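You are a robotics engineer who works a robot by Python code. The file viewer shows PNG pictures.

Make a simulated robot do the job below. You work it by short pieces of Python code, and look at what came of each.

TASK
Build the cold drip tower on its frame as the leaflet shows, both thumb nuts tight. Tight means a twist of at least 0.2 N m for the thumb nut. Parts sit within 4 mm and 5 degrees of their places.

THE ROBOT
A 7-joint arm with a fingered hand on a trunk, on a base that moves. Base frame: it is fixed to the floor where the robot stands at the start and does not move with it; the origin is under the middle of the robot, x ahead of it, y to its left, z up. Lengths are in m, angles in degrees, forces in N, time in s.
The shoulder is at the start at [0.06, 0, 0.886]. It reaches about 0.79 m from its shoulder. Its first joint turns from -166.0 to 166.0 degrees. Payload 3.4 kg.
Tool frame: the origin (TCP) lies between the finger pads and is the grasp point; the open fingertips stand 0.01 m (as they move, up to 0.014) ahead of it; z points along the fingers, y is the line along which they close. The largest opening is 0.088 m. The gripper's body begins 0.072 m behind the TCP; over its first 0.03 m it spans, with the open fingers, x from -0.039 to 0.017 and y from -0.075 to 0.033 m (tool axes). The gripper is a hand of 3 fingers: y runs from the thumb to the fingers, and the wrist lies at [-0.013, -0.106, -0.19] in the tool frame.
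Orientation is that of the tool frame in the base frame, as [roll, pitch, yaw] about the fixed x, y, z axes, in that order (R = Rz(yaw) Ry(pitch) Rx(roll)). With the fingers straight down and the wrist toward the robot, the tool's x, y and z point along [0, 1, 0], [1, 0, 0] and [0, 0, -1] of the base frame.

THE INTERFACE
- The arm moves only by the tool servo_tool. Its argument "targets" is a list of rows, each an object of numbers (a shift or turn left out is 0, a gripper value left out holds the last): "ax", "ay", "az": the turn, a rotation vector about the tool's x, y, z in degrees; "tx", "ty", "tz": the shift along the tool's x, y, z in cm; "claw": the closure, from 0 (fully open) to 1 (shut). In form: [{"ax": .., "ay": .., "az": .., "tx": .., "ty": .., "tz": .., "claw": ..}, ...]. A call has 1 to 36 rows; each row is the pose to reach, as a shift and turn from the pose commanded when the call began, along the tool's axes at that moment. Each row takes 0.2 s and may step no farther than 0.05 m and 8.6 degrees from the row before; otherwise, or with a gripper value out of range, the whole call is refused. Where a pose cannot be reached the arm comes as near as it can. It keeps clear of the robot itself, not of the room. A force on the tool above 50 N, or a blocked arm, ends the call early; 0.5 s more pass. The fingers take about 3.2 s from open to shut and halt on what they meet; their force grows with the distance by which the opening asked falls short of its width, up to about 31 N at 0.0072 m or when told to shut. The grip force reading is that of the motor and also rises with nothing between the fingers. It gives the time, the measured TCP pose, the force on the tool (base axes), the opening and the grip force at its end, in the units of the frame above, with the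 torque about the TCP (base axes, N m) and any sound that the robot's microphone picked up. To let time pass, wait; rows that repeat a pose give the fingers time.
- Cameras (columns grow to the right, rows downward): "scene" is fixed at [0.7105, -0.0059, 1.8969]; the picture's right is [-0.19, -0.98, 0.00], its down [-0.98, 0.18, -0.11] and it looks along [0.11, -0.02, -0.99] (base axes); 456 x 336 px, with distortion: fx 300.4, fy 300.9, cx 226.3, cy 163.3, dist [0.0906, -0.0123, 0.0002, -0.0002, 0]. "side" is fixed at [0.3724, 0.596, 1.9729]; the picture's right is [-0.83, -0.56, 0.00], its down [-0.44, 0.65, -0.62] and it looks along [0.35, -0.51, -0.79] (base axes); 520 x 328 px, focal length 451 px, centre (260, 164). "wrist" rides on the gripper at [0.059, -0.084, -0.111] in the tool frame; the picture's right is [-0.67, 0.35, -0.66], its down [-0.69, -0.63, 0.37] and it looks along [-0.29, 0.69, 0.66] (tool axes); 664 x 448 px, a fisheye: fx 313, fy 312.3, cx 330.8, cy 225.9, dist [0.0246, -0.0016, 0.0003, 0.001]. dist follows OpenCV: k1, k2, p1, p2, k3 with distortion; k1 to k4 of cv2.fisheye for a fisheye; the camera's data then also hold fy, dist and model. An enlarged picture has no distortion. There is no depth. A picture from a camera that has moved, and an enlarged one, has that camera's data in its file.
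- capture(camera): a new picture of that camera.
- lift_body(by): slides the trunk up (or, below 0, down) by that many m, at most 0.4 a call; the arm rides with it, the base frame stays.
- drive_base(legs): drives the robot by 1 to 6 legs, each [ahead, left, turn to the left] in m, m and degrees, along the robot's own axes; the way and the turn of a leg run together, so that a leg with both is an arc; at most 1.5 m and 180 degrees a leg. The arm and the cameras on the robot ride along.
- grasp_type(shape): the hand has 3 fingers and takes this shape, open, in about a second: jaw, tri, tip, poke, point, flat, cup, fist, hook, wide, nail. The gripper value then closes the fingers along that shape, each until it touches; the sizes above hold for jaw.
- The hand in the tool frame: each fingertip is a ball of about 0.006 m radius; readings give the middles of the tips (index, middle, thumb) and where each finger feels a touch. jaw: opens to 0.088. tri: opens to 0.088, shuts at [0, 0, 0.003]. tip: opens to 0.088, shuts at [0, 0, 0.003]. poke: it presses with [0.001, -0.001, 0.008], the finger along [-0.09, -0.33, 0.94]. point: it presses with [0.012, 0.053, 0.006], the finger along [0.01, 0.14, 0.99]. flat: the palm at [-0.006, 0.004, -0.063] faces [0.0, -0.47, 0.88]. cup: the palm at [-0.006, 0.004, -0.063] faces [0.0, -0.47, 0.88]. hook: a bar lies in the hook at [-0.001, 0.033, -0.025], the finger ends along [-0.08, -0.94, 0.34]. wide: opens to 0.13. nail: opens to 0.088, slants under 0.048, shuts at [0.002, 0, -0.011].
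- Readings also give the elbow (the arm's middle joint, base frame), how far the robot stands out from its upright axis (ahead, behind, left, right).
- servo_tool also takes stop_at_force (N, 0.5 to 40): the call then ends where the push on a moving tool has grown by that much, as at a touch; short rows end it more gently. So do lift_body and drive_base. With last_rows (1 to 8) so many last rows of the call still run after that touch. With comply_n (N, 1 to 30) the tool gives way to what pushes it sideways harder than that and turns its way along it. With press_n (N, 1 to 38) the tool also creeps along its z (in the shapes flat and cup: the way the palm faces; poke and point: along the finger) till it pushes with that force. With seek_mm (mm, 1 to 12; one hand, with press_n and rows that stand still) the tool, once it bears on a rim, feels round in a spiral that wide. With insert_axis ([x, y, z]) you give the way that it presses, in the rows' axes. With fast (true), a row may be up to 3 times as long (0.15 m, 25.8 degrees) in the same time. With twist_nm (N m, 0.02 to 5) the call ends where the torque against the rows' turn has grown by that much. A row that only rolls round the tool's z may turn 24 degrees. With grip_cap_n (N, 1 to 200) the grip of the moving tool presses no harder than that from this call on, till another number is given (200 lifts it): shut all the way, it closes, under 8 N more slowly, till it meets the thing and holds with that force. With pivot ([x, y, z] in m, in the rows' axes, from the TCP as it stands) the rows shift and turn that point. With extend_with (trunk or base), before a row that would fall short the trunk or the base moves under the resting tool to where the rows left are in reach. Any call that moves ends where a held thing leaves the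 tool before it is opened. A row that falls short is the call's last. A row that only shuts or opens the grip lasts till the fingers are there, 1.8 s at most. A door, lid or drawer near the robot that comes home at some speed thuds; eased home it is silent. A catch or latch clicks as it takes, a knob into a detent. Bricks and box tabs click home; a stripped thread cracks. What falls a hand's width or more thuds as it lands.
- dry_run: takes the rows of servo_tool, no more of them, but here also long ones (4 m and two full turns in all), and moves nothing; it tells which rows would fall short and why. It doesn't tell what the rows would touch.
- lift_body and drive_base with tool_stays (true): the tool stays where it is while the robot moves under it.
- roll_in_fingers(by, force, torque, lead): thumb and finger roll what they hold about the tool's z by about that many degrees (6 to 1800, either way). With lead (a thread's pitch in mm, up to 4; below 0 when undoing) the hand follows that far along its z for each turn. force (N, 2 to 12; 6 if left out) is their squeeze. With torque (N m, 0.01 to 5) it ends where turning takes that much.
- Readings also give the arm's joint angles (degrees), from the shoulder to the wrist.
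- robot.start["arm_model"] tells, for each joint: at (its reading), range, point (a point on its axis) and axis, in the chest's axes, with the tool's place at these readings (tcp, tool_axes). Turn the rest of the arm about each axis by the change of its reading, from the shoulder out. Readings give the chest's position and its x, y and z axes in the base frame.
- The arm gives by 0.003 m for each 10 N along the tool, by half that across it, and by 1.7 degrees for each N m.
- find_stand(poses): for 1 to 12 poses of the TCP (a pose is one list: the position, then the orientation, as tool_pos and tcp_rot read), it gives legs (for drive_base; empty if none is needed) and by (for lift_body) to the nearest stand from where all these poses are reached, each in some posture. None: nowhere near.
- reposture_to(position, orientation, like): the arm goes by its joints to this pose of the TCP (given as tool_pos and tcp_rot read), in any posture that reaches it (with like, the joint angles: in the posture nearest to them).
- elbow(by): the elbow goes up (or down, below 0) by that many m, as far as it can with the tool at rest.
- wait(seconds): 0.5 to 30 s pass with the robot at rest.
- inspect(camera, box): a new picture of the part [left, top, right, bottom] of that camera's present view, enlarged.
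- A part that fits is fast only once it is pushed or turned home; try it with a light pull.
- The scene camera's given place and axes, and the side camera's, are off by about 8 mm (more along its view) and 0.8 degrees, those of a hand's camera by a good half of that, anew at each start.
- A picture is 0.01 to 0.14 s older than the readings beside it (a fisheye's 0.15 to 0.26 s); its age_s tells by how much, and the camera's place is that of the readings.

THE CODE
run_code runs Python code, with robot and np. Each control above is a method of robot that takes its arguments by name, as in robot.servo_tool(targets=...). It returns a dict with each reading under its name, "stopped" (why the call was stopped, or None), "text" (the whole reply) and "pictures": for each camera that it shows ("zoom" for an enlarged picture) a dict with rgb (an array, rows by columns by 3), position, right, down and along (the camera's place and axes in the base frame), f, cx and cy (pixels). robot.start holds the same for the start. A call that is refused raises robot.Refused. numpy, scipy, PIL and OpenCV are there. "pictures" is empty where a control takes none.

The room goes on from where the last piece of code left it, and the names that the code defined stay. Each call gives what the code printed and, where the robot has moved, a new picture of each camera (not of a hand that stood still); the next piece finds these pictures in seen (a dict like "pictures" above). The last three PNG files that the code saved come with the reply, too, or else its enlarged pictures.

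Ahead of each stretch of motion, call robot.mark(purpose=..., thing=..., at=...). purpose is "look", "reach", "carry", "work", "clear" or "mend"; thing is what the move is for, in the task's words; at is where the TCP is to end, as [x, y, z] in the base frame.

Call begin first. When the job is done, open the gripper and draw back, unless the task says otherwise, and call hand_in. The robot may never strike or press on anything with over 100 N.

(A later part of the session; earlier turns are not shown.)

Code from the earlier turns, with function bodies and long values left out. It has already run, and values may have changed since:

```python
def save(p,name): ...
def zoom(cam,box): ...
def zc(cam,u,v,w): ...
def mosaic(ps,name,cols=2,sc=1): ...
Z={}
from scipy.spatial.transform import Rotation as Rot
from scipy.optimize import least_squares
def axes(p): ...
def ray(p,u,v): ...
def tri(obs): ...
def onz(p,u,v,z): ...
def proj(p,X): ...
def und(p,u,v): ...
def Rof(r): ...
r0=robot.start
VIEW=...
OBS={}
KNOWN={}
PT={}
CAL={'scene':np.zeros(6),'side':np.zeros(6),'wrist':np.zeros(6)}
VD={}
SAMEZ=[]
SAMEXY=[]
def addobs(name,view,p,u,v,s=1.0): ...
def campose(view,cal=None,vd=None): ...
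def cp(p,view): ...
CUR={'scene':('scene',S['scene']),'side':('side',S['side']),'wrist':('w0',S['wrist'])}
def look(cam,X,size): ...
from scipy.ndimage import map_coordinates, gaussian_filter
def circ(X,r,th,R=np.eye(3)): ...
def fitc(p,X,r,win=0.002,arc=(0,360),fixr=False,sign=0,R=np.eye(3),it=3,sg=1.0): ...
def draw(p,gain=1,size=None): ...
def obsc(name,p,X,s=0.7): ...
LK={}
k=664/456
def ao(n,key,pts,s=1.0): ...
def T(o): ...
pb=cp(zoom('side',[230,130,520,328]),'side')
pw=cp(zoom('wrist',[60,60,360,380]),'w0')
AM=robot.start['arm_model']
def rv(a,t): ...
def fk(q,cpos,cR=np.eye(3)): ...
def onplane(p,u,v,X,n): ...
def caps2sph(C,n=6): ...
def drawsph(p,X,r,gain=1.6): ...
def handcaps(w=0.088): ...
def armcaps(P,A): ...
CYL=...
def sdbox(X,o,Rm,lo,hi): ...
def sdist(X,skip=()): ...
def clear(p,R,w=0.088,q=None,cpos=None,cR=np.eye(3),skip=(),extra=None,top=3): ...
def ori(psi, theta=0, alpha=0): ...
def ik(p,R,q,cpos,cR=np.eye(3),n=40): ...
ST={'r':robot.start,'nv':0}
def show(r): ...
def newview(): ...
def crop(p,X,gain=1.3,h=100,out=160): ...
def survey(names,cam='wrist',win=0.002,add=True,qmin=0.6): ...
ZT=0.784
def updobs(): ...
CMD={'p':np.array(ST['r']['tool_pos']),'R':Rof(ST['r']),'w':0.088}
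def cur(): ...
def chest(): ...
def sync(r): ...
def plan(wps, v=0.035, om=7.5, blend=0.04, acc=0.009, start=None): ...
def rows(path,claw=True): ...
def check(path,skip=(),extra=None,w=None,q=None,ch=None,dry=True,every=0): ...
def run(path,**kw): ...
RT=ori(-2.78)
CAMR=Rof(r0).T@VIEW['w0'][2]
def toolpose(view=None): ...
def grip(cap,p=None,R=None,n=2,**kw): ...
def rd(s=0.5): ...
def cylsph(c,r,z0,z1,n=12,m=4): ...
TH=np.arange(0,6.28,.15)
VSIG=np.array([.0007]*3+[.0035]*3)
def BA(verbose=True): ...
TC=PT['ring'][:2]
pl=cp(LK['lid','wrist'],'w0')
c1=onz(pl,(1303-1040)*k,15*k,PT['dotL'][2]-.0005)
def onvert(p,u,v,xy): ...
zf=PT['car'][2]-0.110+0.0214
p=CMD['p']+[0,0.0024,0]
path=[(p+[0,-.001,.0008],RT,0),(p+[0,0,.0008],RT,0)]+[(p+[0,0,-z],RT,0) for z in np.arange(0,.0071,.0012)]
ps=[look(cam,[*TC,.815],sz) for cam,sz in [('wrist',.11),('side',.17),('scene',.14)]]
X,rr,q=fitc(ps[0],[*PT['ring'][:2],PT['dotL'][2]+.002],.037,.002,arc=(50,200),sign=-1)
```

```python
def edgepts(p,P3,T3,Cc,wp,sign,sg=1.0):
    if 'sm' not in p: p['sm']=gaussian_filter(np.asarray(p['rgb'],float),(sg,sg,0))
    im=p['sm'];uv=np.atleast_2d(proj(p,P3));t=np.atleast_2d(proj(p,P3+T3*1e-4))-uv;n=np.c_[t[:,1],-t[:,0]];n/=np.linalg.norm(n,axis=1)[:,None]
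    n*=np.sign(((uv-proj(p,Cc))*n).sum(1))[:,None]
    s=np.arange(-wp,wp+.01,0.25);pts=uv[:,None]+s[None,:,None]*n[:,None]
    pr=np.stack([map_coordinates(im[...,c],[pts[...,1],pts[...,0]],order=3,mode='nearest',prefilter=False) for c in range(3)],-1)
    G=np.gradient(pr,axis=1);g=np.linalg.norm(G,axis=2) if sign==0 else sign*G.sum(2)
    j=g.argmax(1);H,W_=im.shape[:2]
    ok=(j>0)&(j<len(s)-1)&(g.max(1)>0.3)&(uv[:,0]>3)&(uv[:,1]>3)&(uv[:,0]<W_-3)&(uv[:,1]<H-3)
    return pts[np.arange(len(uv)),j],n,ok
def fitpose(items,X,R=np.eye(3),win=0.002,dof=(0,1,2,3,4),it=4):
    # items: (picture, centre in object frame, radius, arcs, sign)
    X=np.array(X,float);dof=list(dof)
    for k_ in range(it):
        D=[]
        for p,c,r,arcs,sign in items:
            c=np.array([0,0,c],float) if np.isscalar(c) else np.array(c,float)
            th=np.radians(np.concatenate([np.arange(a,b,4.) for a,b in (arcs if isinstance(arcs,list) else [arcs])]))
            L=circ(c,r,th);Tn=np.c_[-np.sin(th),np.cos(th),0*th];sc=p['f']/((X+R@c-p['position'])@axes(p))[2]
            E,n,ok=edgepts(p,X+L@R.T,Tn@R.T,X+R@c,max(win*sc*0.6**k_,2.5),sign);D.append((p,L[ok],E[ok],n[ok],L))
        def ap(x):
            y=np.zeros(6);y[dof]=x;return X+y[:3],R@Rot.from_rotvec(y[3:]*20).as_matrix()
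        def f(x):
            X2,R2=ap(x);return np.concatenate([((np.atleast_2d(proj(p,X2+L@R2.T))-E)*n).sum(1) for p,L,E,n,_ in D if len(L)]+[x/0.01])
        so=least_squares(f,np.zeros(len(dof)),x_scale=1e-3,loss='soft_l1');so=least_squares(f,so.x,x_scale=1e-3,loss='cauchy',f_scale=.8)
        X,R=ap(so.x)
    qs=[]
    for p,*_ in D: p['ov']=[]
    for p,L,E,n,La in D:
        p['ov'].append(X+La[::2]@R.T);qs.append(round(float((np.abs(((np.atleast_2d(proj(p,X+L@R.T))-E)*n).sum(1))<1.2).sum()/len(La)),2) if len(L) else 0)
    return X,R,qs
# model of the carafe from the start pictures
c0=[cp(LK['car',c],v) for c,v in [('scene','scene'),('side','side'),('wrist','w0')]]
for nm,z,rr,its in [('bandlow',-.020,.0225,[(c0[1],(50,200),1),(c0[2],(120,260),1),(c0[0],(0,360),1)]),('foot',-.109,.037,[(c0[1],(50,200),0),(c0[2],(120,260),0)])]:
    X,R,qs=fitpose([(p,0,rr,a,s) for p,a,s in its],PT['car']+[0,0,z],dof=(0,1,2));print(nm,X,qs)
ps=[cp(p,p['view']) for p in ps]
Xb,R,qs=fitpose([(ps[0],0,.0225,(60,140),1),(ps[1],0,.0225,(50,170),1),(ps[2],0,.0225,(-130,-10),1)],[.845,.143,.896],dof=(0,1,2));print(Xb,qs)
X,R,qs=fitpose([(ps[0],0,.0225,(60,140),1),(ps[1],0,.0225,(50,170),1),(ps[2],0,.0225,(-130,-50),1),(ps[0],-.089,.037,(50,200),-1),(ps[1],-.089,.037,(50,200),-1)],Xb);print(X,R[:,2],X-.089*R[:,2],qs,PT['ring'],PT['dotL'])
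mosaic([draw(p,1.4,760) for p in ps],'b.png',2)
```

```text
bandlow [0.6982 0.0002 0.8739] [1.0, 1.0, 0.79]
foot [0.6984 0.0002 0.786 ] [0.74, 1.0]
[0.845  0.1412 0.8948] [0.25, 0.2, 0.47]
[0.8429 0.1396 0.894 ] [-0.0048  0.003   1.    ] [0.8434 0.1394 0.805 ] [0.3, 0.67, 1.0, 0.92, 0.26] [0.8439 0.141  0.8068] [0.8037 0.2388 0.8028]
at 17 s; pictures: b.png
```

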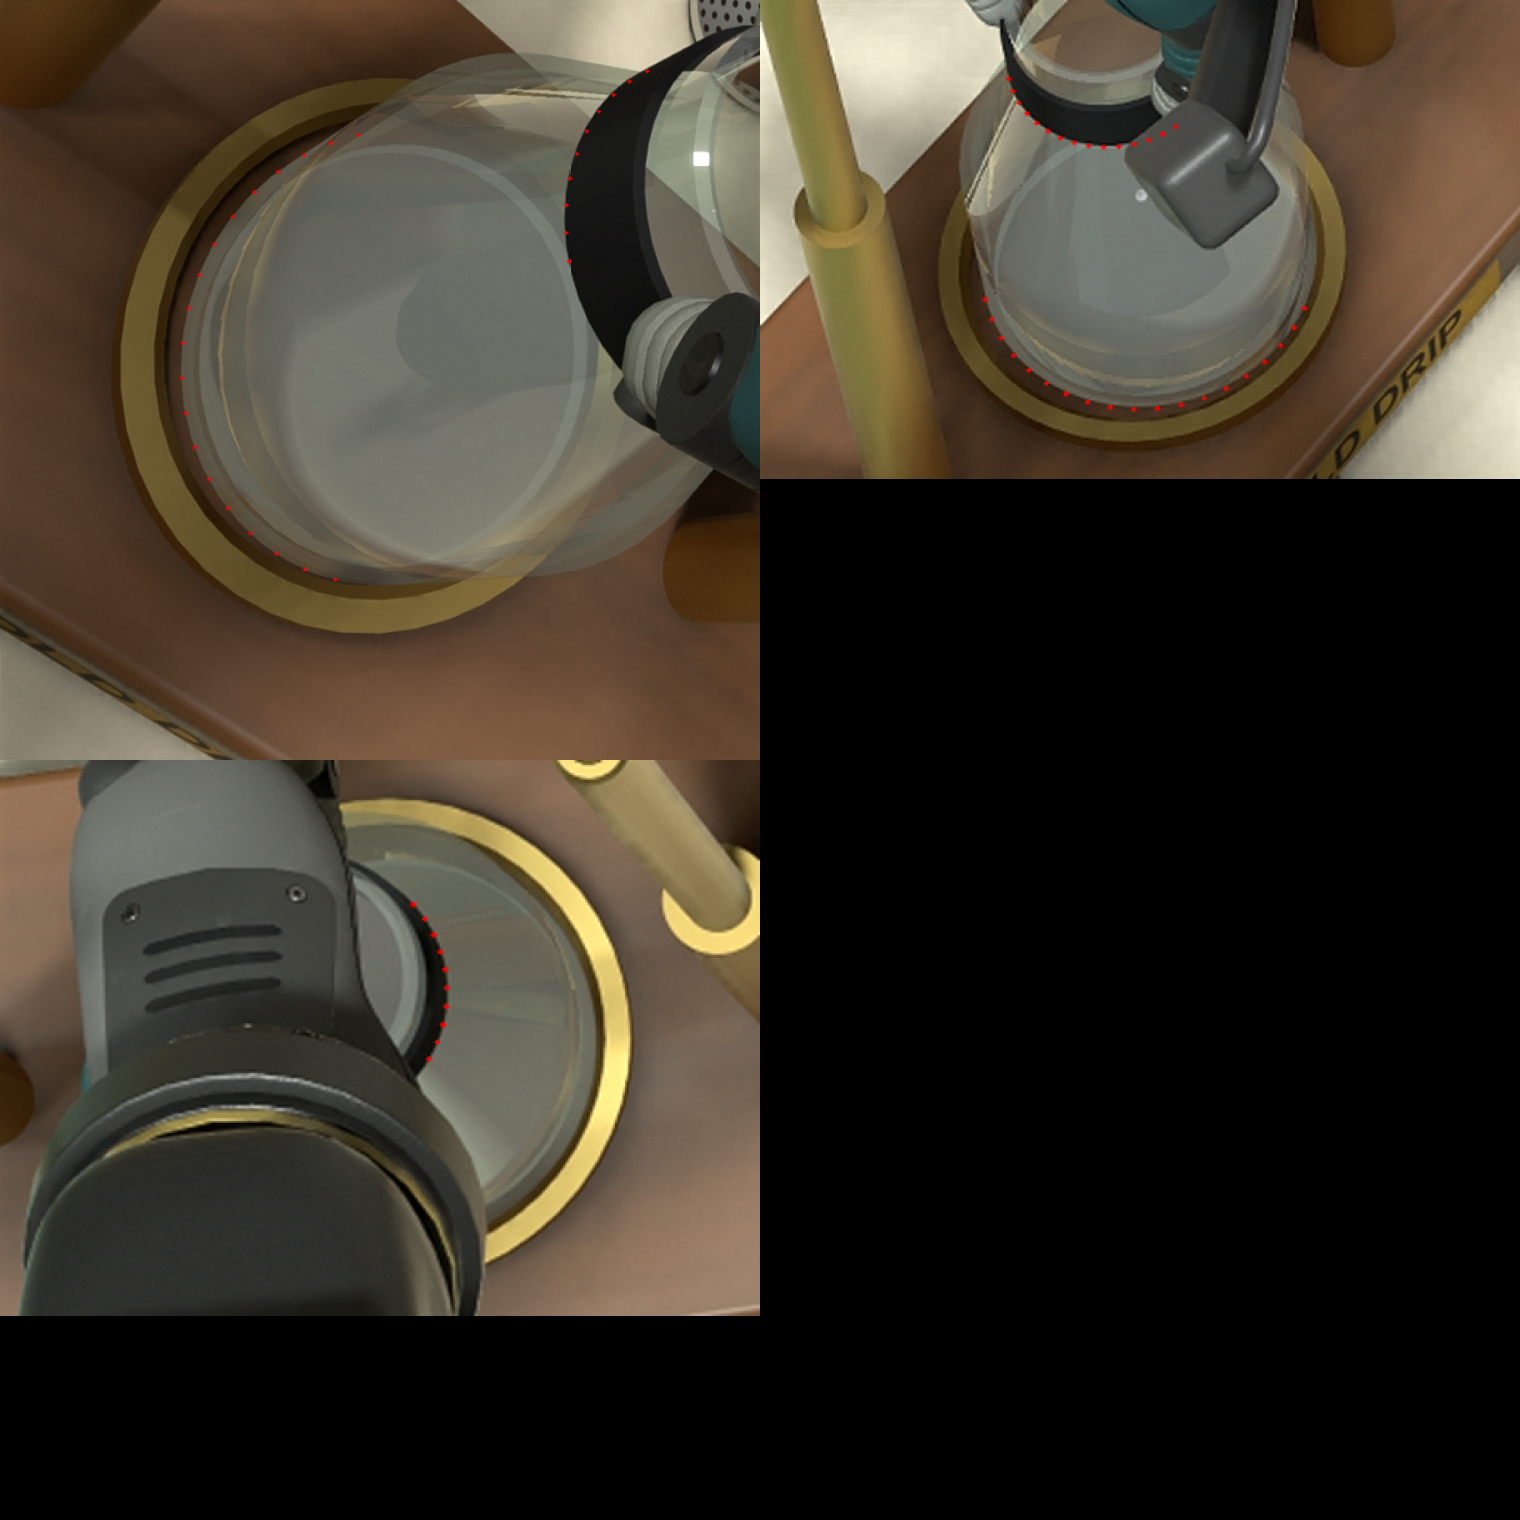

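```python
robot.mark(purpose='clear',thing='carafe',at=[0.846,0.142,0.994])
r=run([(CMD['p']+[-.002,-.002,0],RT,0.062)])
r=sync(robot.lift_body(by=0.085))
newview();ims=survey(['dotL','dotR','lb_mid','lb_near','db_mid','blue'],win=0.004);BA(['ring','blue','tube'])
ps=[look(cam,[*TC,.85],sz) for cam,sz in [('wrist',.13),('side',.22),('scene',.16)]]
X,R,qs=fitpose([(ps[0],0,.0225,(60,200),1),(ps[1],0,.0225,(50,200),1),(ps[2],0,.0225,(-170,-50),1),(ps[0],-.088,.037,(50,200),-1),(ps[1],-.088,.037,(50,200),-1)],[*TC,.893]);print(X,R[:,2],X-.088*R[:,2],qs)
p1=look('side',PT['lb_near']+[.04,-.03,0],.18);p2=look('scene',PT['lb_mid']+[0,-.04,0],.28)
mosaic([draw(p,1.4,520) for p in ps],'b.png',3);mosaic([draw(p1,1.3),draw(p2)],'a.png',2,1.5)
```

```text
stop None | t 18.0 pos [0.8452, 0.1417, 0.9065] rot [-179.9, -0.2, 87.5] F [0.6, 1.0, 0.3] M [-0.01, 0.02, 0.01] w 0.038 g 0.0 q [6.9, 0.5, 5.0, 104.8, 2.2, 37.7, -3.3] chz 0.8855
    {"joints allow a turn about the tool's z of": [120.0, -120.0]}
    err mm [-0.5 -0.6 -2.2] deg [0.2  0.09 0.28]
stop None | t 19.8 pos [0.8442, 0.1419, 0.9916] rot [-179.9, -0.2, 87.5] F [1.2, -0.2, -0.8] M [0.02, 0.0, 0.0] w 0.0604 g 0.0 q [8.3, 0.4, 6.4, 104.8, 2.3, 37.8, -3.4] chz 0.9707
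dotL [0.5 0.5] 4.08 1.0  | dotR [ 0.8 -0.8] 4.07 1.0  | lb_mid [ 1.7 -2.1] 12.55 0.98  | lb_near out
db_mid [ 1.9 -2.9] 12.55 1.0  | blue [4.1 0.4] 29.77 0.77  | 
rms 0.39 bad []
wrist [0.7 0.6 1.3] [ 0.1  -0.31  0.  ] view [-0.27  0.85  1.   -0.06 -0.09  0.12]
blue [1.0937 0.1418 0.9464] [1.6 1.1 1.3]
tube [1.171  0.1096 0.9263] [1.7 1.2 1.6]
ring [0.8441 0.1411 0.8068] [1.3 0.9 1.4]
[0.8429 0.1391 0.8939] [-0.0002 -0.0001  1.    ] [0.8429 0.1391 0.8059] [1.0, 1.0, 0.9, 0.92, 1.0]
at 20 s; pictures: scene, wrist, side, b.png, a.png
```

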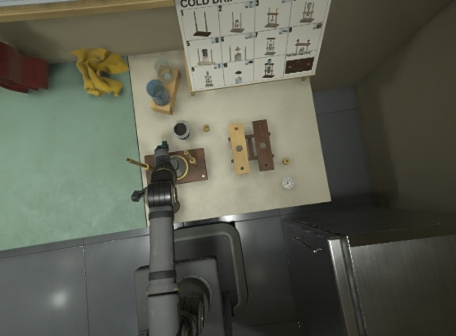

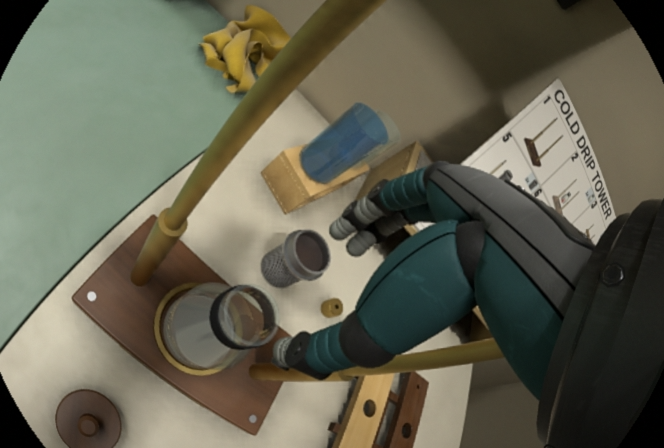

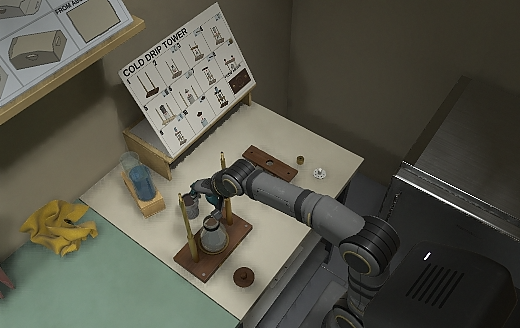

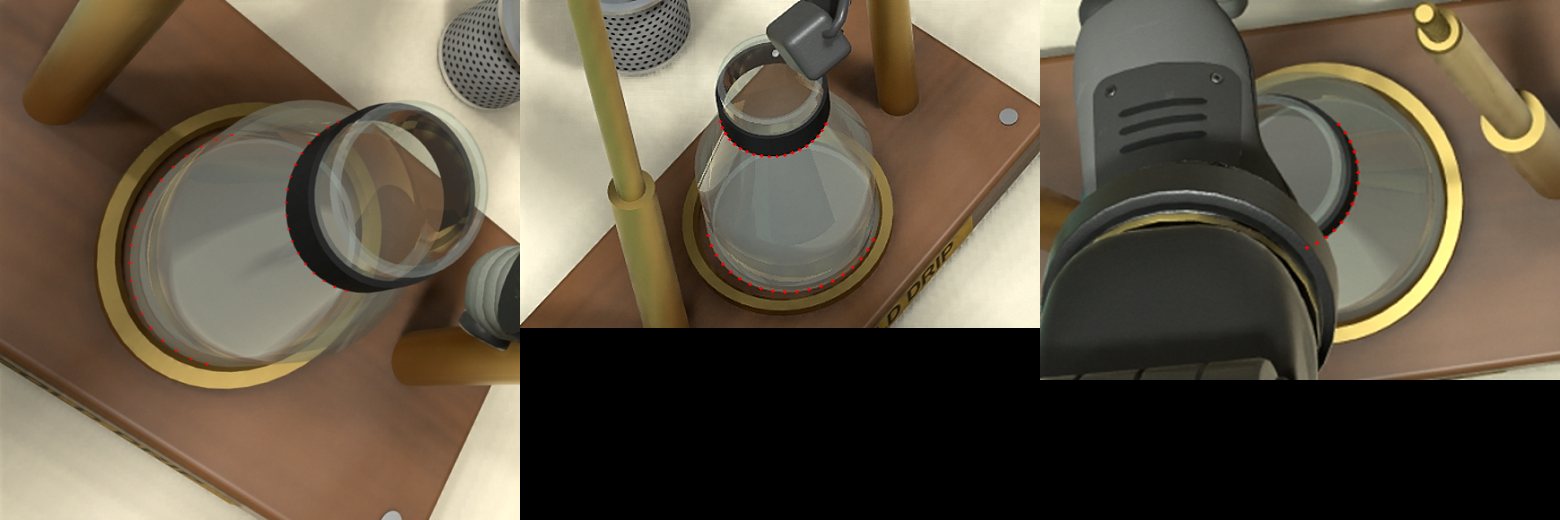

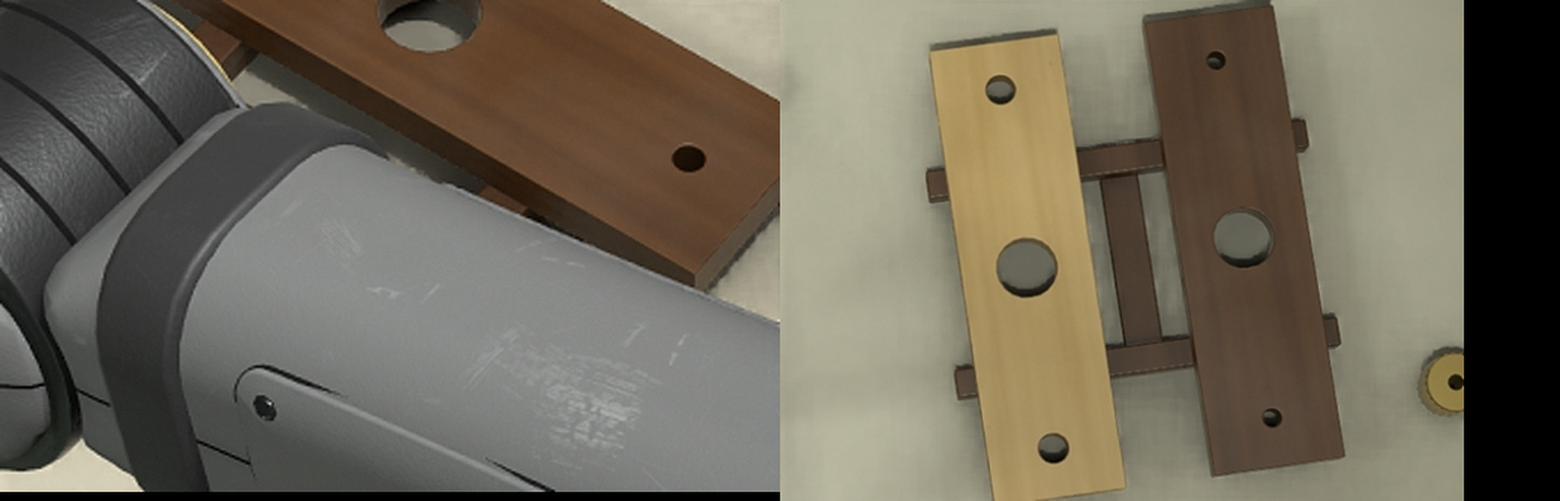

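```python
CYL['car2']=(TC,.023,ZT,.916);CYL['car3']=(TC,.038,ZT,.86);updobs()
zb=PT['lb_mid'][2]
cs_=[onz(p2,(u-780)/1.5,v/1.5,zb) for u,v in [(930,51),(1057,35),(1126,488),(1144,22),(1273,6),(1345,457),(1215,476)]]
bd=(PT['lb_far']-PT['lb_near']);bd/=np.linalg.norm(bd);bn=np.cross([0,0,1],bd);PSB=np.degrees(np.arctan2(bd[1],bd[0]))
print(PSB,[(round((c-PT[m])@bd,4),round((c-PT[m])@bn,4)) for c,m in zip(cs_,['lb_mid']*3+['db_mid']*4)])
td=PT['tipL']-PT['tipR'];PST=np.degrees(np.arctan2(td[1],td[0]))-90;print(PST);RT=ori(PST)
Wa=cp(Z['w_all'],'w0');c1=onz(Wa,918/2,950/2,zb);print(c1,onvert(Wa,905/2,962/2,c1))
Db=cp(Z['d_boards'],'side');c1=onz(Db,1357-1040,308,zb);print(c1,onvert(Db,1357-1040,318,c1))
print('bar',tri([(p2,(1101-780)/1.5,180/1.5),(Db,1245-1040,153)]),tri([(p2,(1137-780)/1.5,175/1.5),(Db,1263-1040,136)]))
RB=ori(PSB+90)
gB=PT['lb_mid']+[0,0,-0.005+0.003]-RB@[-0.0014,0,0]
fw=np.array([np.cos(np.radians(-2.7)),np.sin(np.radians(-2.7)),0])
pre=gB+[0,0,.05]-0.075*fw
path=plan([([.745,.125,.99],ori(0),None),([.735,-.02,.95],ori(35),.064),(pre,RB,.066)],blend=.05)
q=check(path,every=3)
ch=(chest()[0]+0.075*fw,chest()[1])
pth2=plan([(gB,RB,.066),(gB+[0,0,.1],RB,.05),([.83,-.08,1.16],ori(50),.05),([*TC,1.17],RT,.05),([*TC,.94],RT,.05)],start=(gB+[0,0,.05],RB,.066))
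check(pth2,q=q,ch=ch,dry=False,every=4)
```

```text
-2.7610663355795904 [(np.float64(0.0948), np.float64(0.0264)), (np.float64(0.0943), np.float64(-0.0264)), (np.float64(-0.0948), np.float64(-0.0268)), (np.float64(0.0948), np.float64(0.0271)), (np.float64(0.0942), np.float64(-0.0268)), (np.float64(-0.0947), np.float64(-0.0268)), (np.float64(-0.095), np.float64(0.0266))]
-2.752795773292263
[ 0.7757 -0.1224  0.8055] [ 0.7757 -0.1226  0.7942]
[ 0.7758 -0.0702  0.8055] [ 0.7756 -0.0703  0.7948]
bar (array([ 0.904 , -0.1396,  0.7884]), [np.float64(0.4), np.float64(0.4)]) (array([ 0.9018, -0.1548,  0.7914]), [np.float64(0.6), np.float64(0.6)])
    0 [0.84  0.141 0.992] [  9.  -1.   6. 106.   3.  38.  -4.]
    3 [0.78 0.13 0.99] [  9. -13.   3. 119.   9.  38. -14.]
    6 [0.741 0.062 0.973] [  4. -13. -21. 121.  28.  46. -58.]
    9 [ 0.742 -0.018  0.942] [   8.   10.  -36.  105.   46.   69. -101.]
    12 [ 0.761 -0.054  0.907] [  17.   30.  -33.   86.   51.   86. -121.]
    15 [ 0.783 -0.083  0.872] [  25.   48.  -28.   63.   49.   98. -133.]
    18 [ 0.793 -0.096  0.855] [  28.   58.  -26.   48.   48.  105. -136.]
rows 20 ikerr 0.0 qend [  28.   59.  -26.   47.   48.  105. -137.] [(37.2, 'postR', 'm2', 6), (50.0, 'postL', 'palm1', 0), (54.9, 'postR2', 'm1', 6), (64.0, 'table', 't1', 19), (65.5, 'car2', 'i1', 3)]
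dry: every row is in reach
    0 [ 0.869 -0.101  0.849] [  28.   59.  -26.   47.   48.  105. -137.]
    4 [ 0.869 -0.101  0.883] [  29.   58.  -26.   44.   48.  109. -134.]
    8 [ 0.851 -0.091  1.021] [  30.   43.  -28.   43.   53.  114. -112.]
    12 [ 0.832 -0.068  1.153] [ 43.  36.  -3.  24.  44. 115. -75.]
    16 [0.838 0.051 1.166] [ 25.  -2.  -2.  75.  27.  81. -46.]
    20 [0.844 0.141 1.123] [ 19. -15.  13.  96.   8.  62.  -7.]
    24 [0.844 0.141 0.99 ] [ 18. -17.  13. 122.  10.  38. -10.]
    28 [0.844 0.141 0.94 ] [ 17. -14.  13. 129.  11.  28. -11.]
rows 29 ikerr 0.0274 qend [ 17. -14.  13. 129.  11.  28. -11.] [(15.9, 'car2', 't1', 28), (27.0, 'table', 't1', 2), (30.6, 'postR', 'i1', 16), (50.4, 'postL', 'palm1', 22), (55.9, 'postR2', 'm1', 28)]
at 20 s; pictures: scene, wrist, side
```

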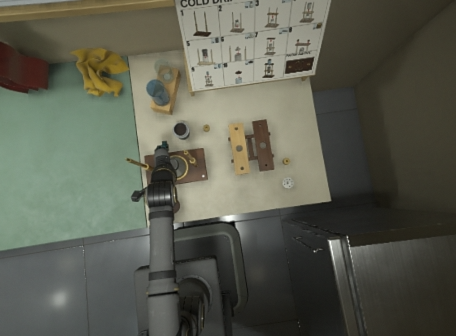

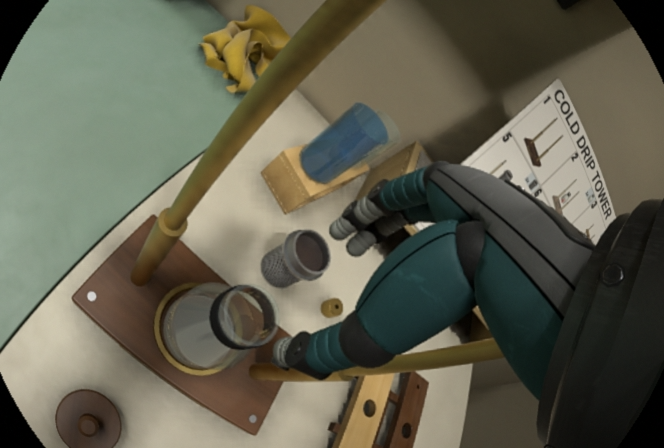

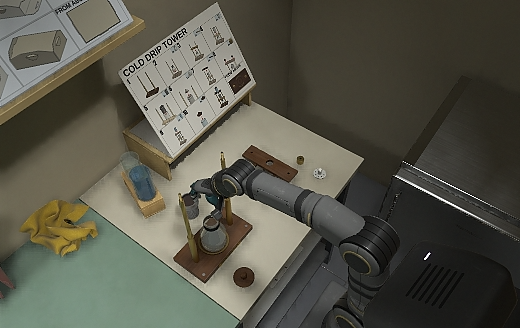

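```python
pw=cp(pw,'w0');pb=cp(pb,'side')
def planeof(p,a,b):
    o,d1=ray(p,*a);_,d2=ray(p,*b);n=np.cross(d1,d2);return o,n/np.linalg.norm(n)
for nm,(u,v) in [('legL front-left',(257,497)),('legL front-right',(274,510)),('legR',(608,776))]:
    X=onz(pw,u/1.5,v/1.5,0);print(nm,X,'ahead of base',(X-chest()[0])@fw)
Xl=onz(pw,274/1.5,510/1.5,0)
for nm,(u,v) in [('low shelf corner',(283,474)),('mid shelf corner',(295,337))]:
    X=onplane(pw,u/1.5,v/1.5,Xl,np.cross([0,0,1],fw));print(nm,X,(X-chest()[0])@fw)
robot.mark(purpose='reach',thing='light shelf',at=[float(x) for x in gB])
r=run(path)
```

```text
legL front-left [0.6783 0.2741 0.    ] ahead of base 0.33805364985758185
legL front-right [0.6778 0.2483 0.    ] ahead of base 0.3387909118792582
legR [ 0.654  -0.3619  0.    ] ahead of base 0.34373448329529765
low shelf corner [0.6862 0.2479 0.1101] 0.3472088451811849
mid shelf corner [0.6867 0.2479 0.4297] 0.34766426864288597
stop None | t 24.8 pos [0.7929, -0.098, 0.8538] rot [180.0, -0.1, 177.2] F [-0.4, -0.4, 0.2] M [-0.02, 0.02, -0.02] w 0.0637 g 0.0 q [29.0, 58.5, -24.0, 47.1, 46.1, 104.9, -136.0] chz 0.9707
    {"joints allow a turn about the tool's z of": [260.0, -10.0]}
    err mm [-1.3 -0.8  0.3] deg [ 0.    0.1  -0.04]
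at 25 s; pictures: scene, wrist, side
```

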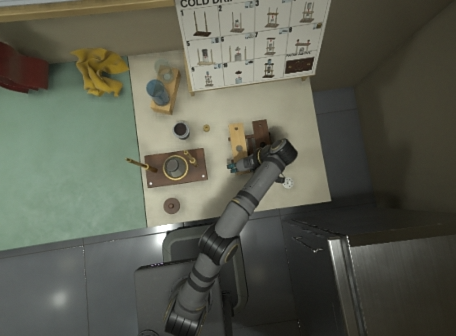

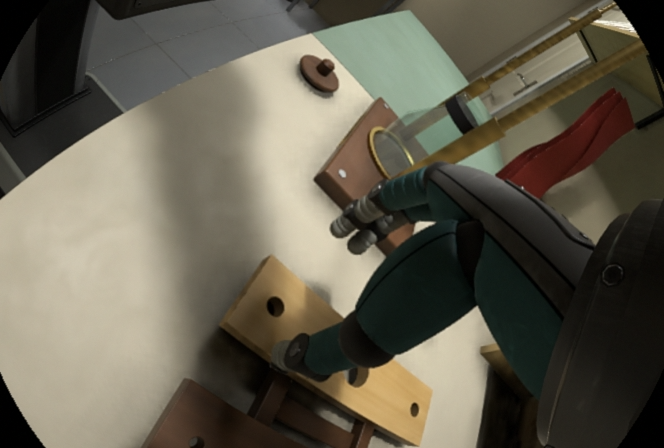

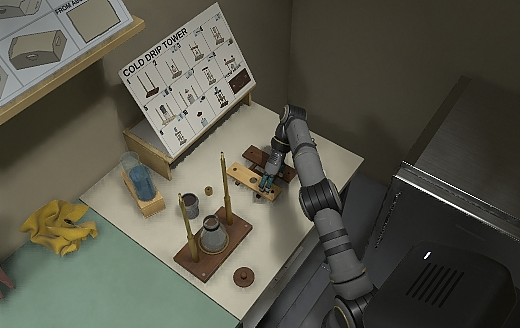

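```python
newview();ims=survey(['lb_near','lb_far','dotR','lid'],win=0.004);BA(['lb_mid'])
r=sync(robot.drive_base(legs=[[0.075,0,0]]));print(r['chest position'],r['robot x, y, heading'])
newview();ims+=survey(['lb_near','lb_far','lb_mid','db_near','dotR','lid','nutA'],win=0.004);BA(['lb_mid','lb_near','lb_far','ring','tipL','tipR']);print(toolpose()[0])
mosaic(ims,'a.png',6)
```

```text
lb_near [ 2.1 -2.2] 6.22 0.86  | lb_far [ 2.6 -2. ] 6.22 1.0  | dotR [ 1.8 -2.6] 4.04 1.0  | lid [1.8 1.6] 0.35 0.92 REJ | 
rms 0.39 bad []
wrist [0.7 0.5 3. ] [ 0.12 -0.27  0.03] view [-0.47 -0.41  0.02  0.06 -0.03  0.11]
lb_mid [ 0.8721 -0.1015  0.8043] [0.6 0.5 0.8]
stop None | t 26.1 pos [0.8702, -0.0995, 0.8546] rot [179.9, -0.2, 177.3] F [0.3, 0.1, 0.2] M [-0.01, -0.02, 0.0] w 0.0637 g 0.0 q [29.0, 58.5, -24.0, 47.1, 46.1, 104.9, -136.0] chz 0.9696
[0.4108, 0.1616, 0.9696] [0.4108, 0.1568, -2.5]
lb_near [ 2.2 -0.1] 6.24 0.82  | lb_far [ 1.1 -0.2] 6.12 0.67  | lb_mid [ 1.7 -0.1] 12.46 0.73  | db_near [2.1 0.5] 4.15 0.84  | dotR [ 2.2 -1. ] 4.02 1.0  | lid [ 3.1 -2.3] 5.93 0.93  | nutA [-0.7  0.4] 3.69 0.33 REJ | 
rms 0.39 bad []
wrist [0.5 0.2 2.7] [ 0.14 -0.29  0.02] view [-0.46 -0.85 -1.01  0.06 -0.02 -0.01]
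tipL [0.8494 0.2161 1.131 ] [0.6 0.5 0.8]
tipR [0.8423 0.0663 1.131 ] [0.5 0.4 0.8]
lb_far [ 0.9474 -0.1048  0.8039] [0.5 0.5 0.8]
lb_mid [ 0.8725 -0.1012  0.804 ] [0.5 0.4 0.8]
lb_near [ 0.7976 -0.0976  0.8039] [0.5 0.4 0.8]
ring [0.8459 0.1412 0.8054] [0.5 0.4 0.8]
[ 0.8711 -0.1015  0.8542]
at 26 s; pictures: scene, wrist, side, a.png
```

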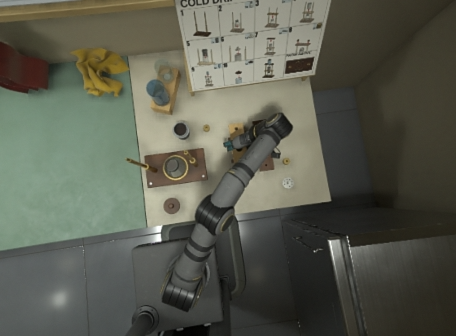

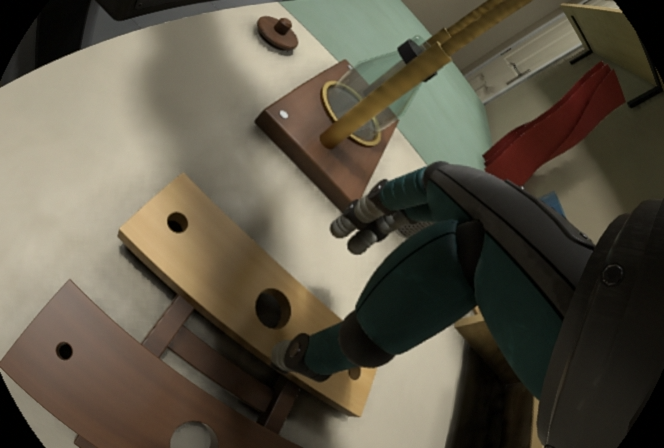

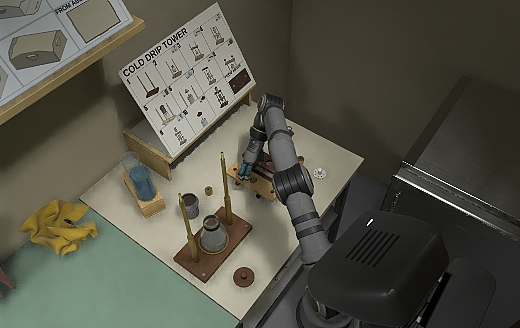

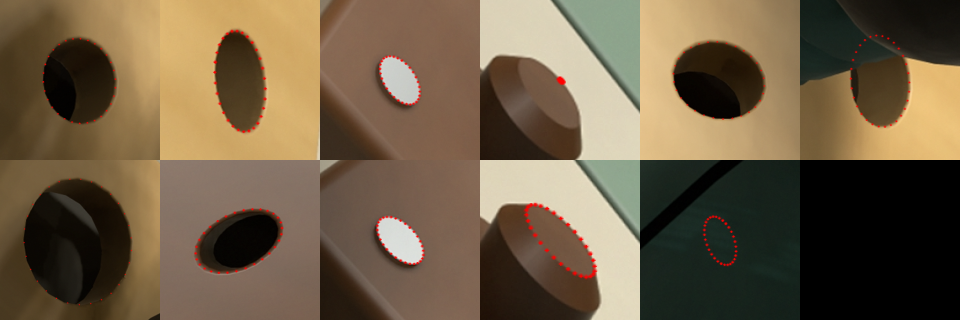

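```python
CAMp=np.array([0.0594,-0.0844,-0.1111]);VIEW['hand']=('wrist',CAMp,CAMR)
def vistool(view=None):
    view=view or CUR['wrist'][0];_,o,A=VIEW[view];d=VD.get(view,np.zeros(6));o=o+A@d[:3];A=A@Rot.from_rotvec(d[3:]).as_matrix();R=A@CAMR.T;return o-R@CAMp,R
def eul(R): return Rot.from_matrix(R).as_euler('xyz',degrees=True).round(2)
def usevis():
    CMD['p'],CMD['R']=vistool();print('vis tool',CMD['p'],eul(CMD['R']))
usevis();TC=PT['ring'][:2];ZT=0.782;updobs()
gB=PT['lb_mid']+[0,0,-0.0057+0.0028]-RB@[-0.0012,-0.0005,0]
path=plan([(gB+[0,0,.025],RB,None,.015),(gB,RB,None,.01)]);check(path,dry=False)
r=run(path)
newview();ims=survey(['lb_near','lb_far','lb_mid','db_near','dotR'],win=0.003);BA(['lb_mid']);usevis();print(gB)
mosaic(ims,'a.png',6);mosaic([draw(look('wrist',PT['lb_mid'],.13),1.6)],'b.png',1)
```

```text
vis tool [ 0.8692 -0.1008  0.8547] [179.84  -0.24 177.18]
rows 7 ikerr 0.0 qend [  29.   63.  -24.   49.   46.   99. -139.] [(11.6, 'table', 't1', 6), (91.3, 'postR', 'elbow', 6), (107.9, 'postR2', 'm2', 0), (132.6, 'bask', 'm2', 3), (150.8, 'leaf', 'flange', 6)]
stop None | t 28.0 pos [0.8716, -0.1, 0.8007] rot [179.8, -0.2, 177.3] F [1.1, 0.3, 0.5] M [0.02, 0.01, -0.02] w 0.0637 g 0.1 q [29.0, 62.8, -22.7, 49.3, 45.8, 99.2, -139.0] chz 0.9696
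    {"joints allow a turn about the tool's z of": [270.0, -20.0]}
    err mm [ 0.3  0.6 -0.4] deg [0.21 0.19 0.06]
lb_near [0.2 0.6] 6.21 0.68  | lb_far [-0.7  0.9] 6.19 0.93  | lb_mid [-0.2  0.7] 12.56 0.37 REJ | db_near [0.1 1.4] 4.09 1.0  | dotR [ 0.3 -0.5] 4.03 1.0  | 
rms 0.39 bad []
wrist [0.7 0.2 2.1] [ 0.16 -0.29  0.02] view [ 0.16  0.37 -1.03  0.05 -0.05  0.05]
lb_mid [ 0.8723 -0.101   0.8044] [0.4 0.4 0.7]
vis tool [ 0.8721 -0.1001  0.801 ] [179.76  -0.28 177.21]
[ 0.8713 -0.1006  0.8011]
at 28 s; pictures: scene, wrist, side, a.png, b.png
```

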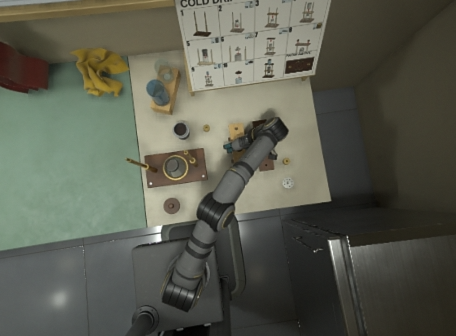

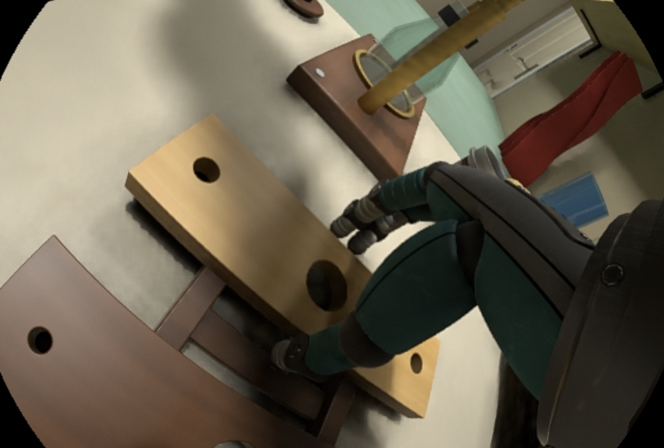

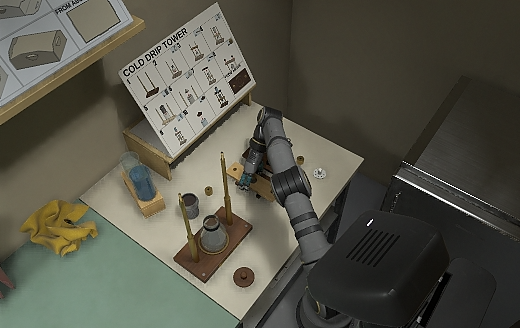

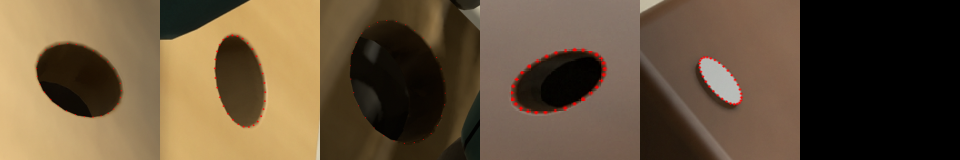

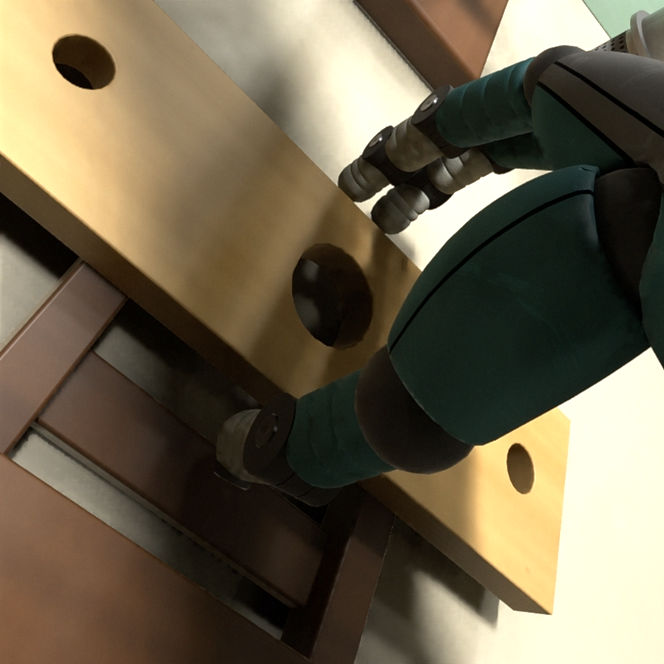

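```python
r=grip(10,n=1)
def boardpose(X,R,rh,cams=('wrist',),win=0.003,holes=(-.075,0,.075),dof=(0,1,2,3,4,5),arcs={}):
    its=[]
    for cam in cams:
        for h in holes:
            if arcs.get((cam,h),1) is None: continue
            rr=rh if h else .0125;c=X+R@[h,0,0]
            p=look(cam,c,max(rr*4,.04) if cam=='wrist' else .08);its.append((p,[h,0,0],rr,arcs.get((cam,h),(0,360)),0))
    X,R,qs=fitpose(its,X,R,win,dof,it=5)
    ims=[crop(p,X+R@c,1.5,h=int(max(rr*1.5,.011)*p['f']/((X+R@c-p['position'])@axes(p))[2]),out=240) for p,c,rr,_,_ in its]
    print('board',X,eul(R),qs);return X,R,ims,its
newview();survey(['db_near','dotR'],win=0.003);BA(False)
Xb,Rb,ims,its=boardpose(PT['lb_mid'],Rot.from_euler('z',PSB,degrees=True).as_matrix(),.00625)
mosaic(ims,'a.png',3)
```

```text
stop None | t 29.5 pos [0.8717, -0.1, 0.8007] rot [179.8, -0.2, 177.3] F [-0.7, -0.1, 0.6] M [0.01, -0.03, 0.01] w 0.0485 g 10.4 q [29.1, 62.9, -22.7, 49.2, 45.8, 99.2, -139.0] chz 0.9696
    {'mean force': [-0.04, 0.06, 0.04], 'touch': [[0.0051, 0.0275, 0.0031], [-0.0092, 0.026, 0.0027], [-0.0002, -0.0267, 0.0027]], "joints allow a turn about the tool's z of": [270.0, -20.0]}
    err mm [-0.4  0.1 -0.3] deg [-0.05 -0.08  0.09]
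    tips [[0.005, 0.0302, 0.0028], [-0.0086, 0.031, 0.0031], [0.0001, -0.0318, 0.0035]]
db_near [-0.1  1. ] 4.13 1.0  | dotR [0.1 2. ] 4.08 1.0  | 
rms 0.39 bad []
board [ 0.8722 -0.1004  0.8048] [ 0.36  0.03 -2.76] [0.64, 0.42, 0.74]
at 30 s; pictures: scene, wrist, side, a.png
```

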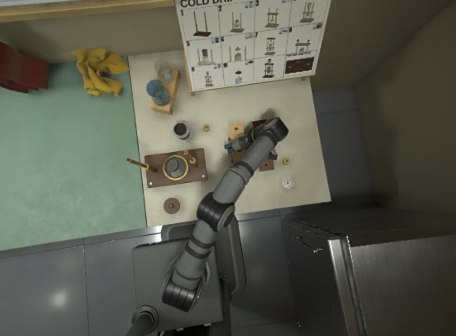

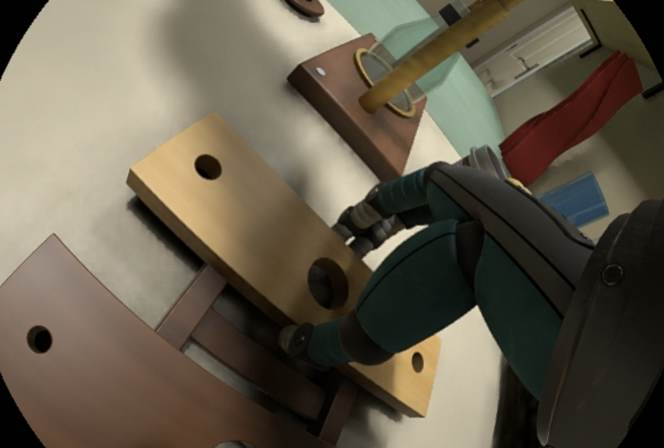

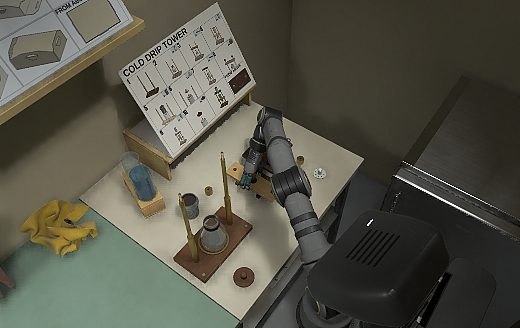

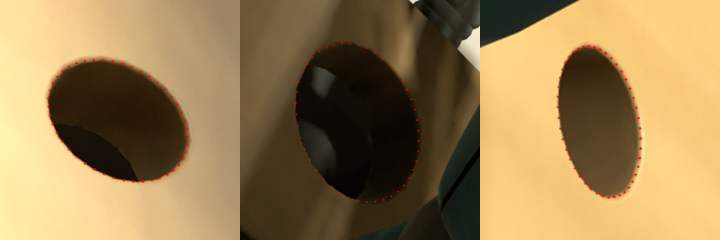

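```python
tp,tR=vistool();OX,OR=tR.T@(Xb-tp),tR.T@Rb;print(OX,eul(OR))
CMD['p'],CMD['R']=tp,tR
bx=np.array([[x,y,z] for x in np.linspace(-.095,.095,17) for y in (-.027,0,.027) for z in (-.003,.009)]);heldB=(bx,np.zeros(len(bx)))
end=np.r_[TC,PT['tipL'][2]+.012+.010]-RT@OX
robot.mark(purpose='carry',thing='light shelf',at=[float(end[0]),float(end[1]),0.946])
p=CMD['p']
path=plan([(p+[0,0,.035],RB,None,.015),([.85,-.095,1.0],ori(35),None,.03),([.843,-.07,1.18],RT,None,.03),([*end[:2],1.185],RT,None,.03),(end,RT,None,.012)],blend=.04,acc=.006,om=6.5)
check(path,extra=heldB,w=.05,every=4)
r=run(path);print(r['fingertips'])
```

```text
[ 0.0001 -0.0004 -0.0045] [-179.77    0.15  179.98]
    0 [ 0.872 -0.1    0.803] [  29.   63.  -23.   48.   46.  100. -139.]
    4 [ 0.87 -0.1   0.85] [  29.   56.  -24.   52.   47.  101. -134.]
    8 [ 0.861 -0.097  0.917] [  27.   41.  -27.   66.   51.   94. -118.]
    12 [ 0.852 -0.095  0.987] [ 21.  27. -33.  75.  52.  87. -99.]
    16 [ 0.847 -0.083  1.084] [ 13.  16. -38.  73.  44.  82. -70.]
    20 [ 0.843 -0.053  1.176] [  3.   9. -41.  62.  30.  82. -38.]
    24 [0.845 0.064 1.183] [-15.  -7. -28.  75.   6.  75. -14.]
    28 [0.846 0.139 1.179] [-19. -11. -18.  80.  -4.  73.   1.]
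    32 [0.846 0.141 1.149] [-19. -13. -17.  89.  -5.  67.   2.]
rows 33 ikerr 0.0 qend [-19. -13. -17.  89.  -5.  67.   2.] [(9.1, 'postL', 'held', 32), (9.1, 'postR', 'held', 32), (13.7, 'table', 't1', 0), (78.5, 'postR2', 'held', 11), (105.0, 'leaf', 'held', 6)]
dry: every row is in reach
stop None | t 36.6 pos [0.8432, 0.143, 1.1474] rot [179.6, 0.4, 87.4] F [-0.1, 0.3, -0.1] M [-0.01, 0.01, 0.05] w 0.0486 g 9.7 q [-17.2, -14.0, -14.9, 90.0, -5.3, 66.2, 2.0] chz 0.9697
    {'touch': [[0.0044, 0.0264, 0.0032], [-0.0076, 0.0258, 0.0033], [-0.0005, -0.0294, 0.0025]], "joints allow a turn about the tool's z of": [90.0, -80.0]}
    err mm [-3.1  1.9 -1.7] deg [-0.42 -0.38  0.15]
[[0.005, 0.0302, 0.0028], [-0.0078, 0.0306, 0.0031], [0.0001, -0.0318, 0.0035]]
at 37 s; pictures: scene, wrist, side
```

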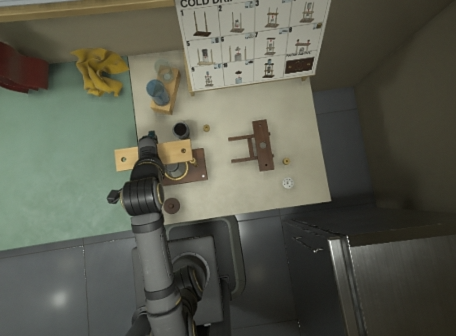

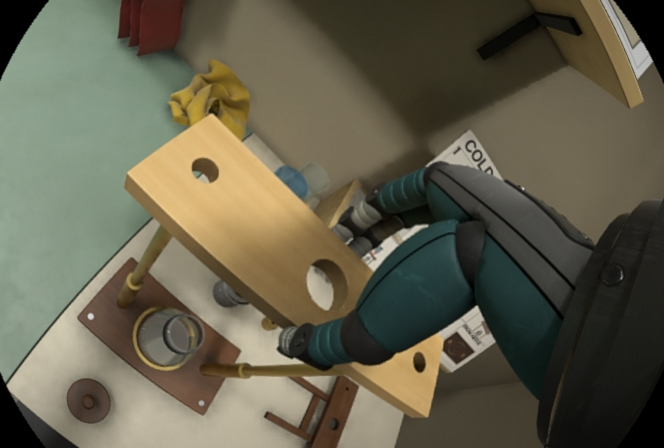

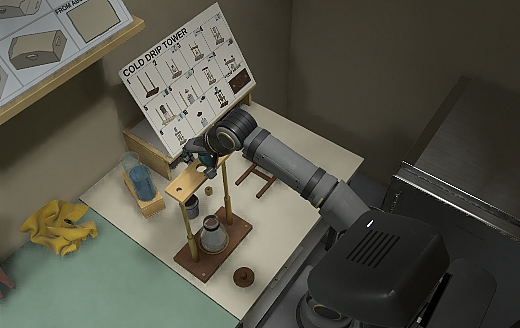

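```python
newview();ims0=survey(['dotL','dotR','ring','lid','db_mid'],win=0.004);BA(['tipL','tipR']);usevis()
tp,tR=vistool()
Xb,Rb,ims,its=boardpose(tp+tR@OX,tR@OR,.00625)
Xb,Rb,ims,its=boardpose(Xb,Rb,.00625,cams=('wrist','scene','side'),win=.002,arcs={('scene',0):None,('side',0):None,('side',.075):None})
def brep(Xb,Rb):
    hs=sorted([Xb+Rb@[h,0,-.006] for h in (-.075,.075)],key=lambda x:-x[1]);print('holes-tips mm',((hs[0]-PT['tipL'])*1000).round(1),((hs[1]-PT['tipR'])*1000).round(1),'tilt',np.degrees(Rb[:2,2]).round(2))
brep(Xb,Rb)
mosaic(ims,'a.png',3)
```

```text
dotL [-0.6 -0.9] 4.06 1.0  | dotR [-0.7 -1.3] 4.04 1.0  | ring [-0.5 -0.9] 44.99 0.91  | lid [-0.7 -0.8] 6.03 1.0  | db_mid [-0.7 -2. ] 12.54 0.94  | 
rms 0.38 bad []
wrist [0.7 0.2 1.9] [ 0.17 -0.31  0.02] view [-0.2   0.07  0.34  0.1  -0.05  0.06]
tipL [0.849  0.2165 1.1316] [0.5 0.4 0.7]
tipR [0.842  0.0666 1.1316] [0.4 0.3 0.7]
vis tool [0.8439 0.142  1.1478] [179.46   0.29  87.31]
board [0.8428 0.1424 1.1521] [  0.67  -1.62 -92.41] [0.74, 0.52, 0.74]
board [0.8428 0.1422 1.1522] [  0.98  -1.49 -92.32] [0.71, 0.51, 0.77, 0.58, 0.91, 0.82]
holes-tips mm [-3.1  0.5 12.7] [-2.1  0.5 16.6] tilt [-0.92  1.53]
at 37 s; pictures: a.png
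```

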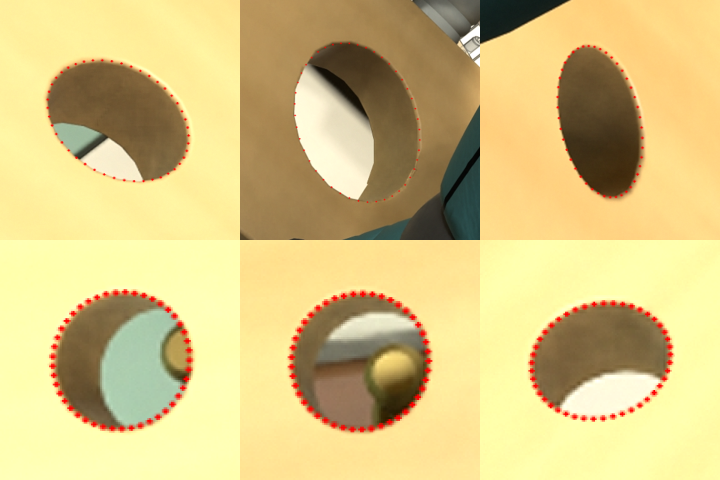

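```python
RBD=Rot.from_euler('z',PST-90,degrees=True).as_matrix()
def toolfor(Xo,Ro,Xd,Rd):
    D=Rd@Ro.T;return np.array(Xd)+D@(CMD['p']-Xo),D@CMD['R']
TC=PT['ring'][:2]
p1_,R1_=toolfor(Xb,Rb,[*TC,1.149],RBD)
path=plan([(p1_,R1_,None,.003),(p1_-[0,0,.027],R1_,None,.005)],blend=.002)
r=run(path,stop_at_force=5)
def again(Xb,Rb,rh,lm=('dotL','dotR','lid'),arcs={('scene',0):None,('side',0):None,('side',.075):None},win=.002):
    newview();survey(lm,win=0.004);BA(False);usevis()
    Xb,Rb,ims,its=boardpose(Xb,Rb,rh,cams=('wrist','scene','side'),win=win,arcs=arcs);brep(Xb,Rb);mosaic(ims,'a.png',3);return Xb,Rb
Xb,Rb=again(np.r_[TC,1.122],RBD,.00625,('dotL','dotR','lid','db_mid'))
```

```text
stop None | t 39.2 pos [0.8455, 0.142, 1.1199] rot [-179.4, -1.1, 86.9] F [-0.8, -0.6, -0.4] M [-0.01, 0.02, -0.03] w 0.0482 g 10.5 q [-16.8, -14.6, -15.6, 95.6, -4.0, 62.2, 2.0] chz 0.9697
    {'touch': [[0.0041, 0.0258, 0.0029], [-0.0084, 0.026, 0.0031], [0.0015, -0.028, 0.0021]], "joints allow a turn about the tool's z of": [100.0, -90.0]}
    err mm [-1.   0.6  2.3] deg [-0.08  0.16  0.04]
dotL [ 1.5 -0.1] 4.06 1.0  | dotR [1.9 0.1] 4.04 1.0  | lid [0.5 0.5] 7.26 0.46 REJ | db_mid [2.2 0.6] 12.5 0.97  | 
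rms 0.38 bad []
vis tool [0.8472 0.141  1.1189] [-179.29   -1.09   86.81]
board [0.8459 0.1412 1.1238] [ -0.54   0.44 -93.88] [0.21, 0.2, 0.59, 0.58, 0.19, 0.92]
holes-tips mm [  1.9  -0.4 -13.2] [ -1.2  -0.2 -14.4] tilt [ 0.51 -0.48]
at 39 s; pictures: scene, wrist, side, a.png
```

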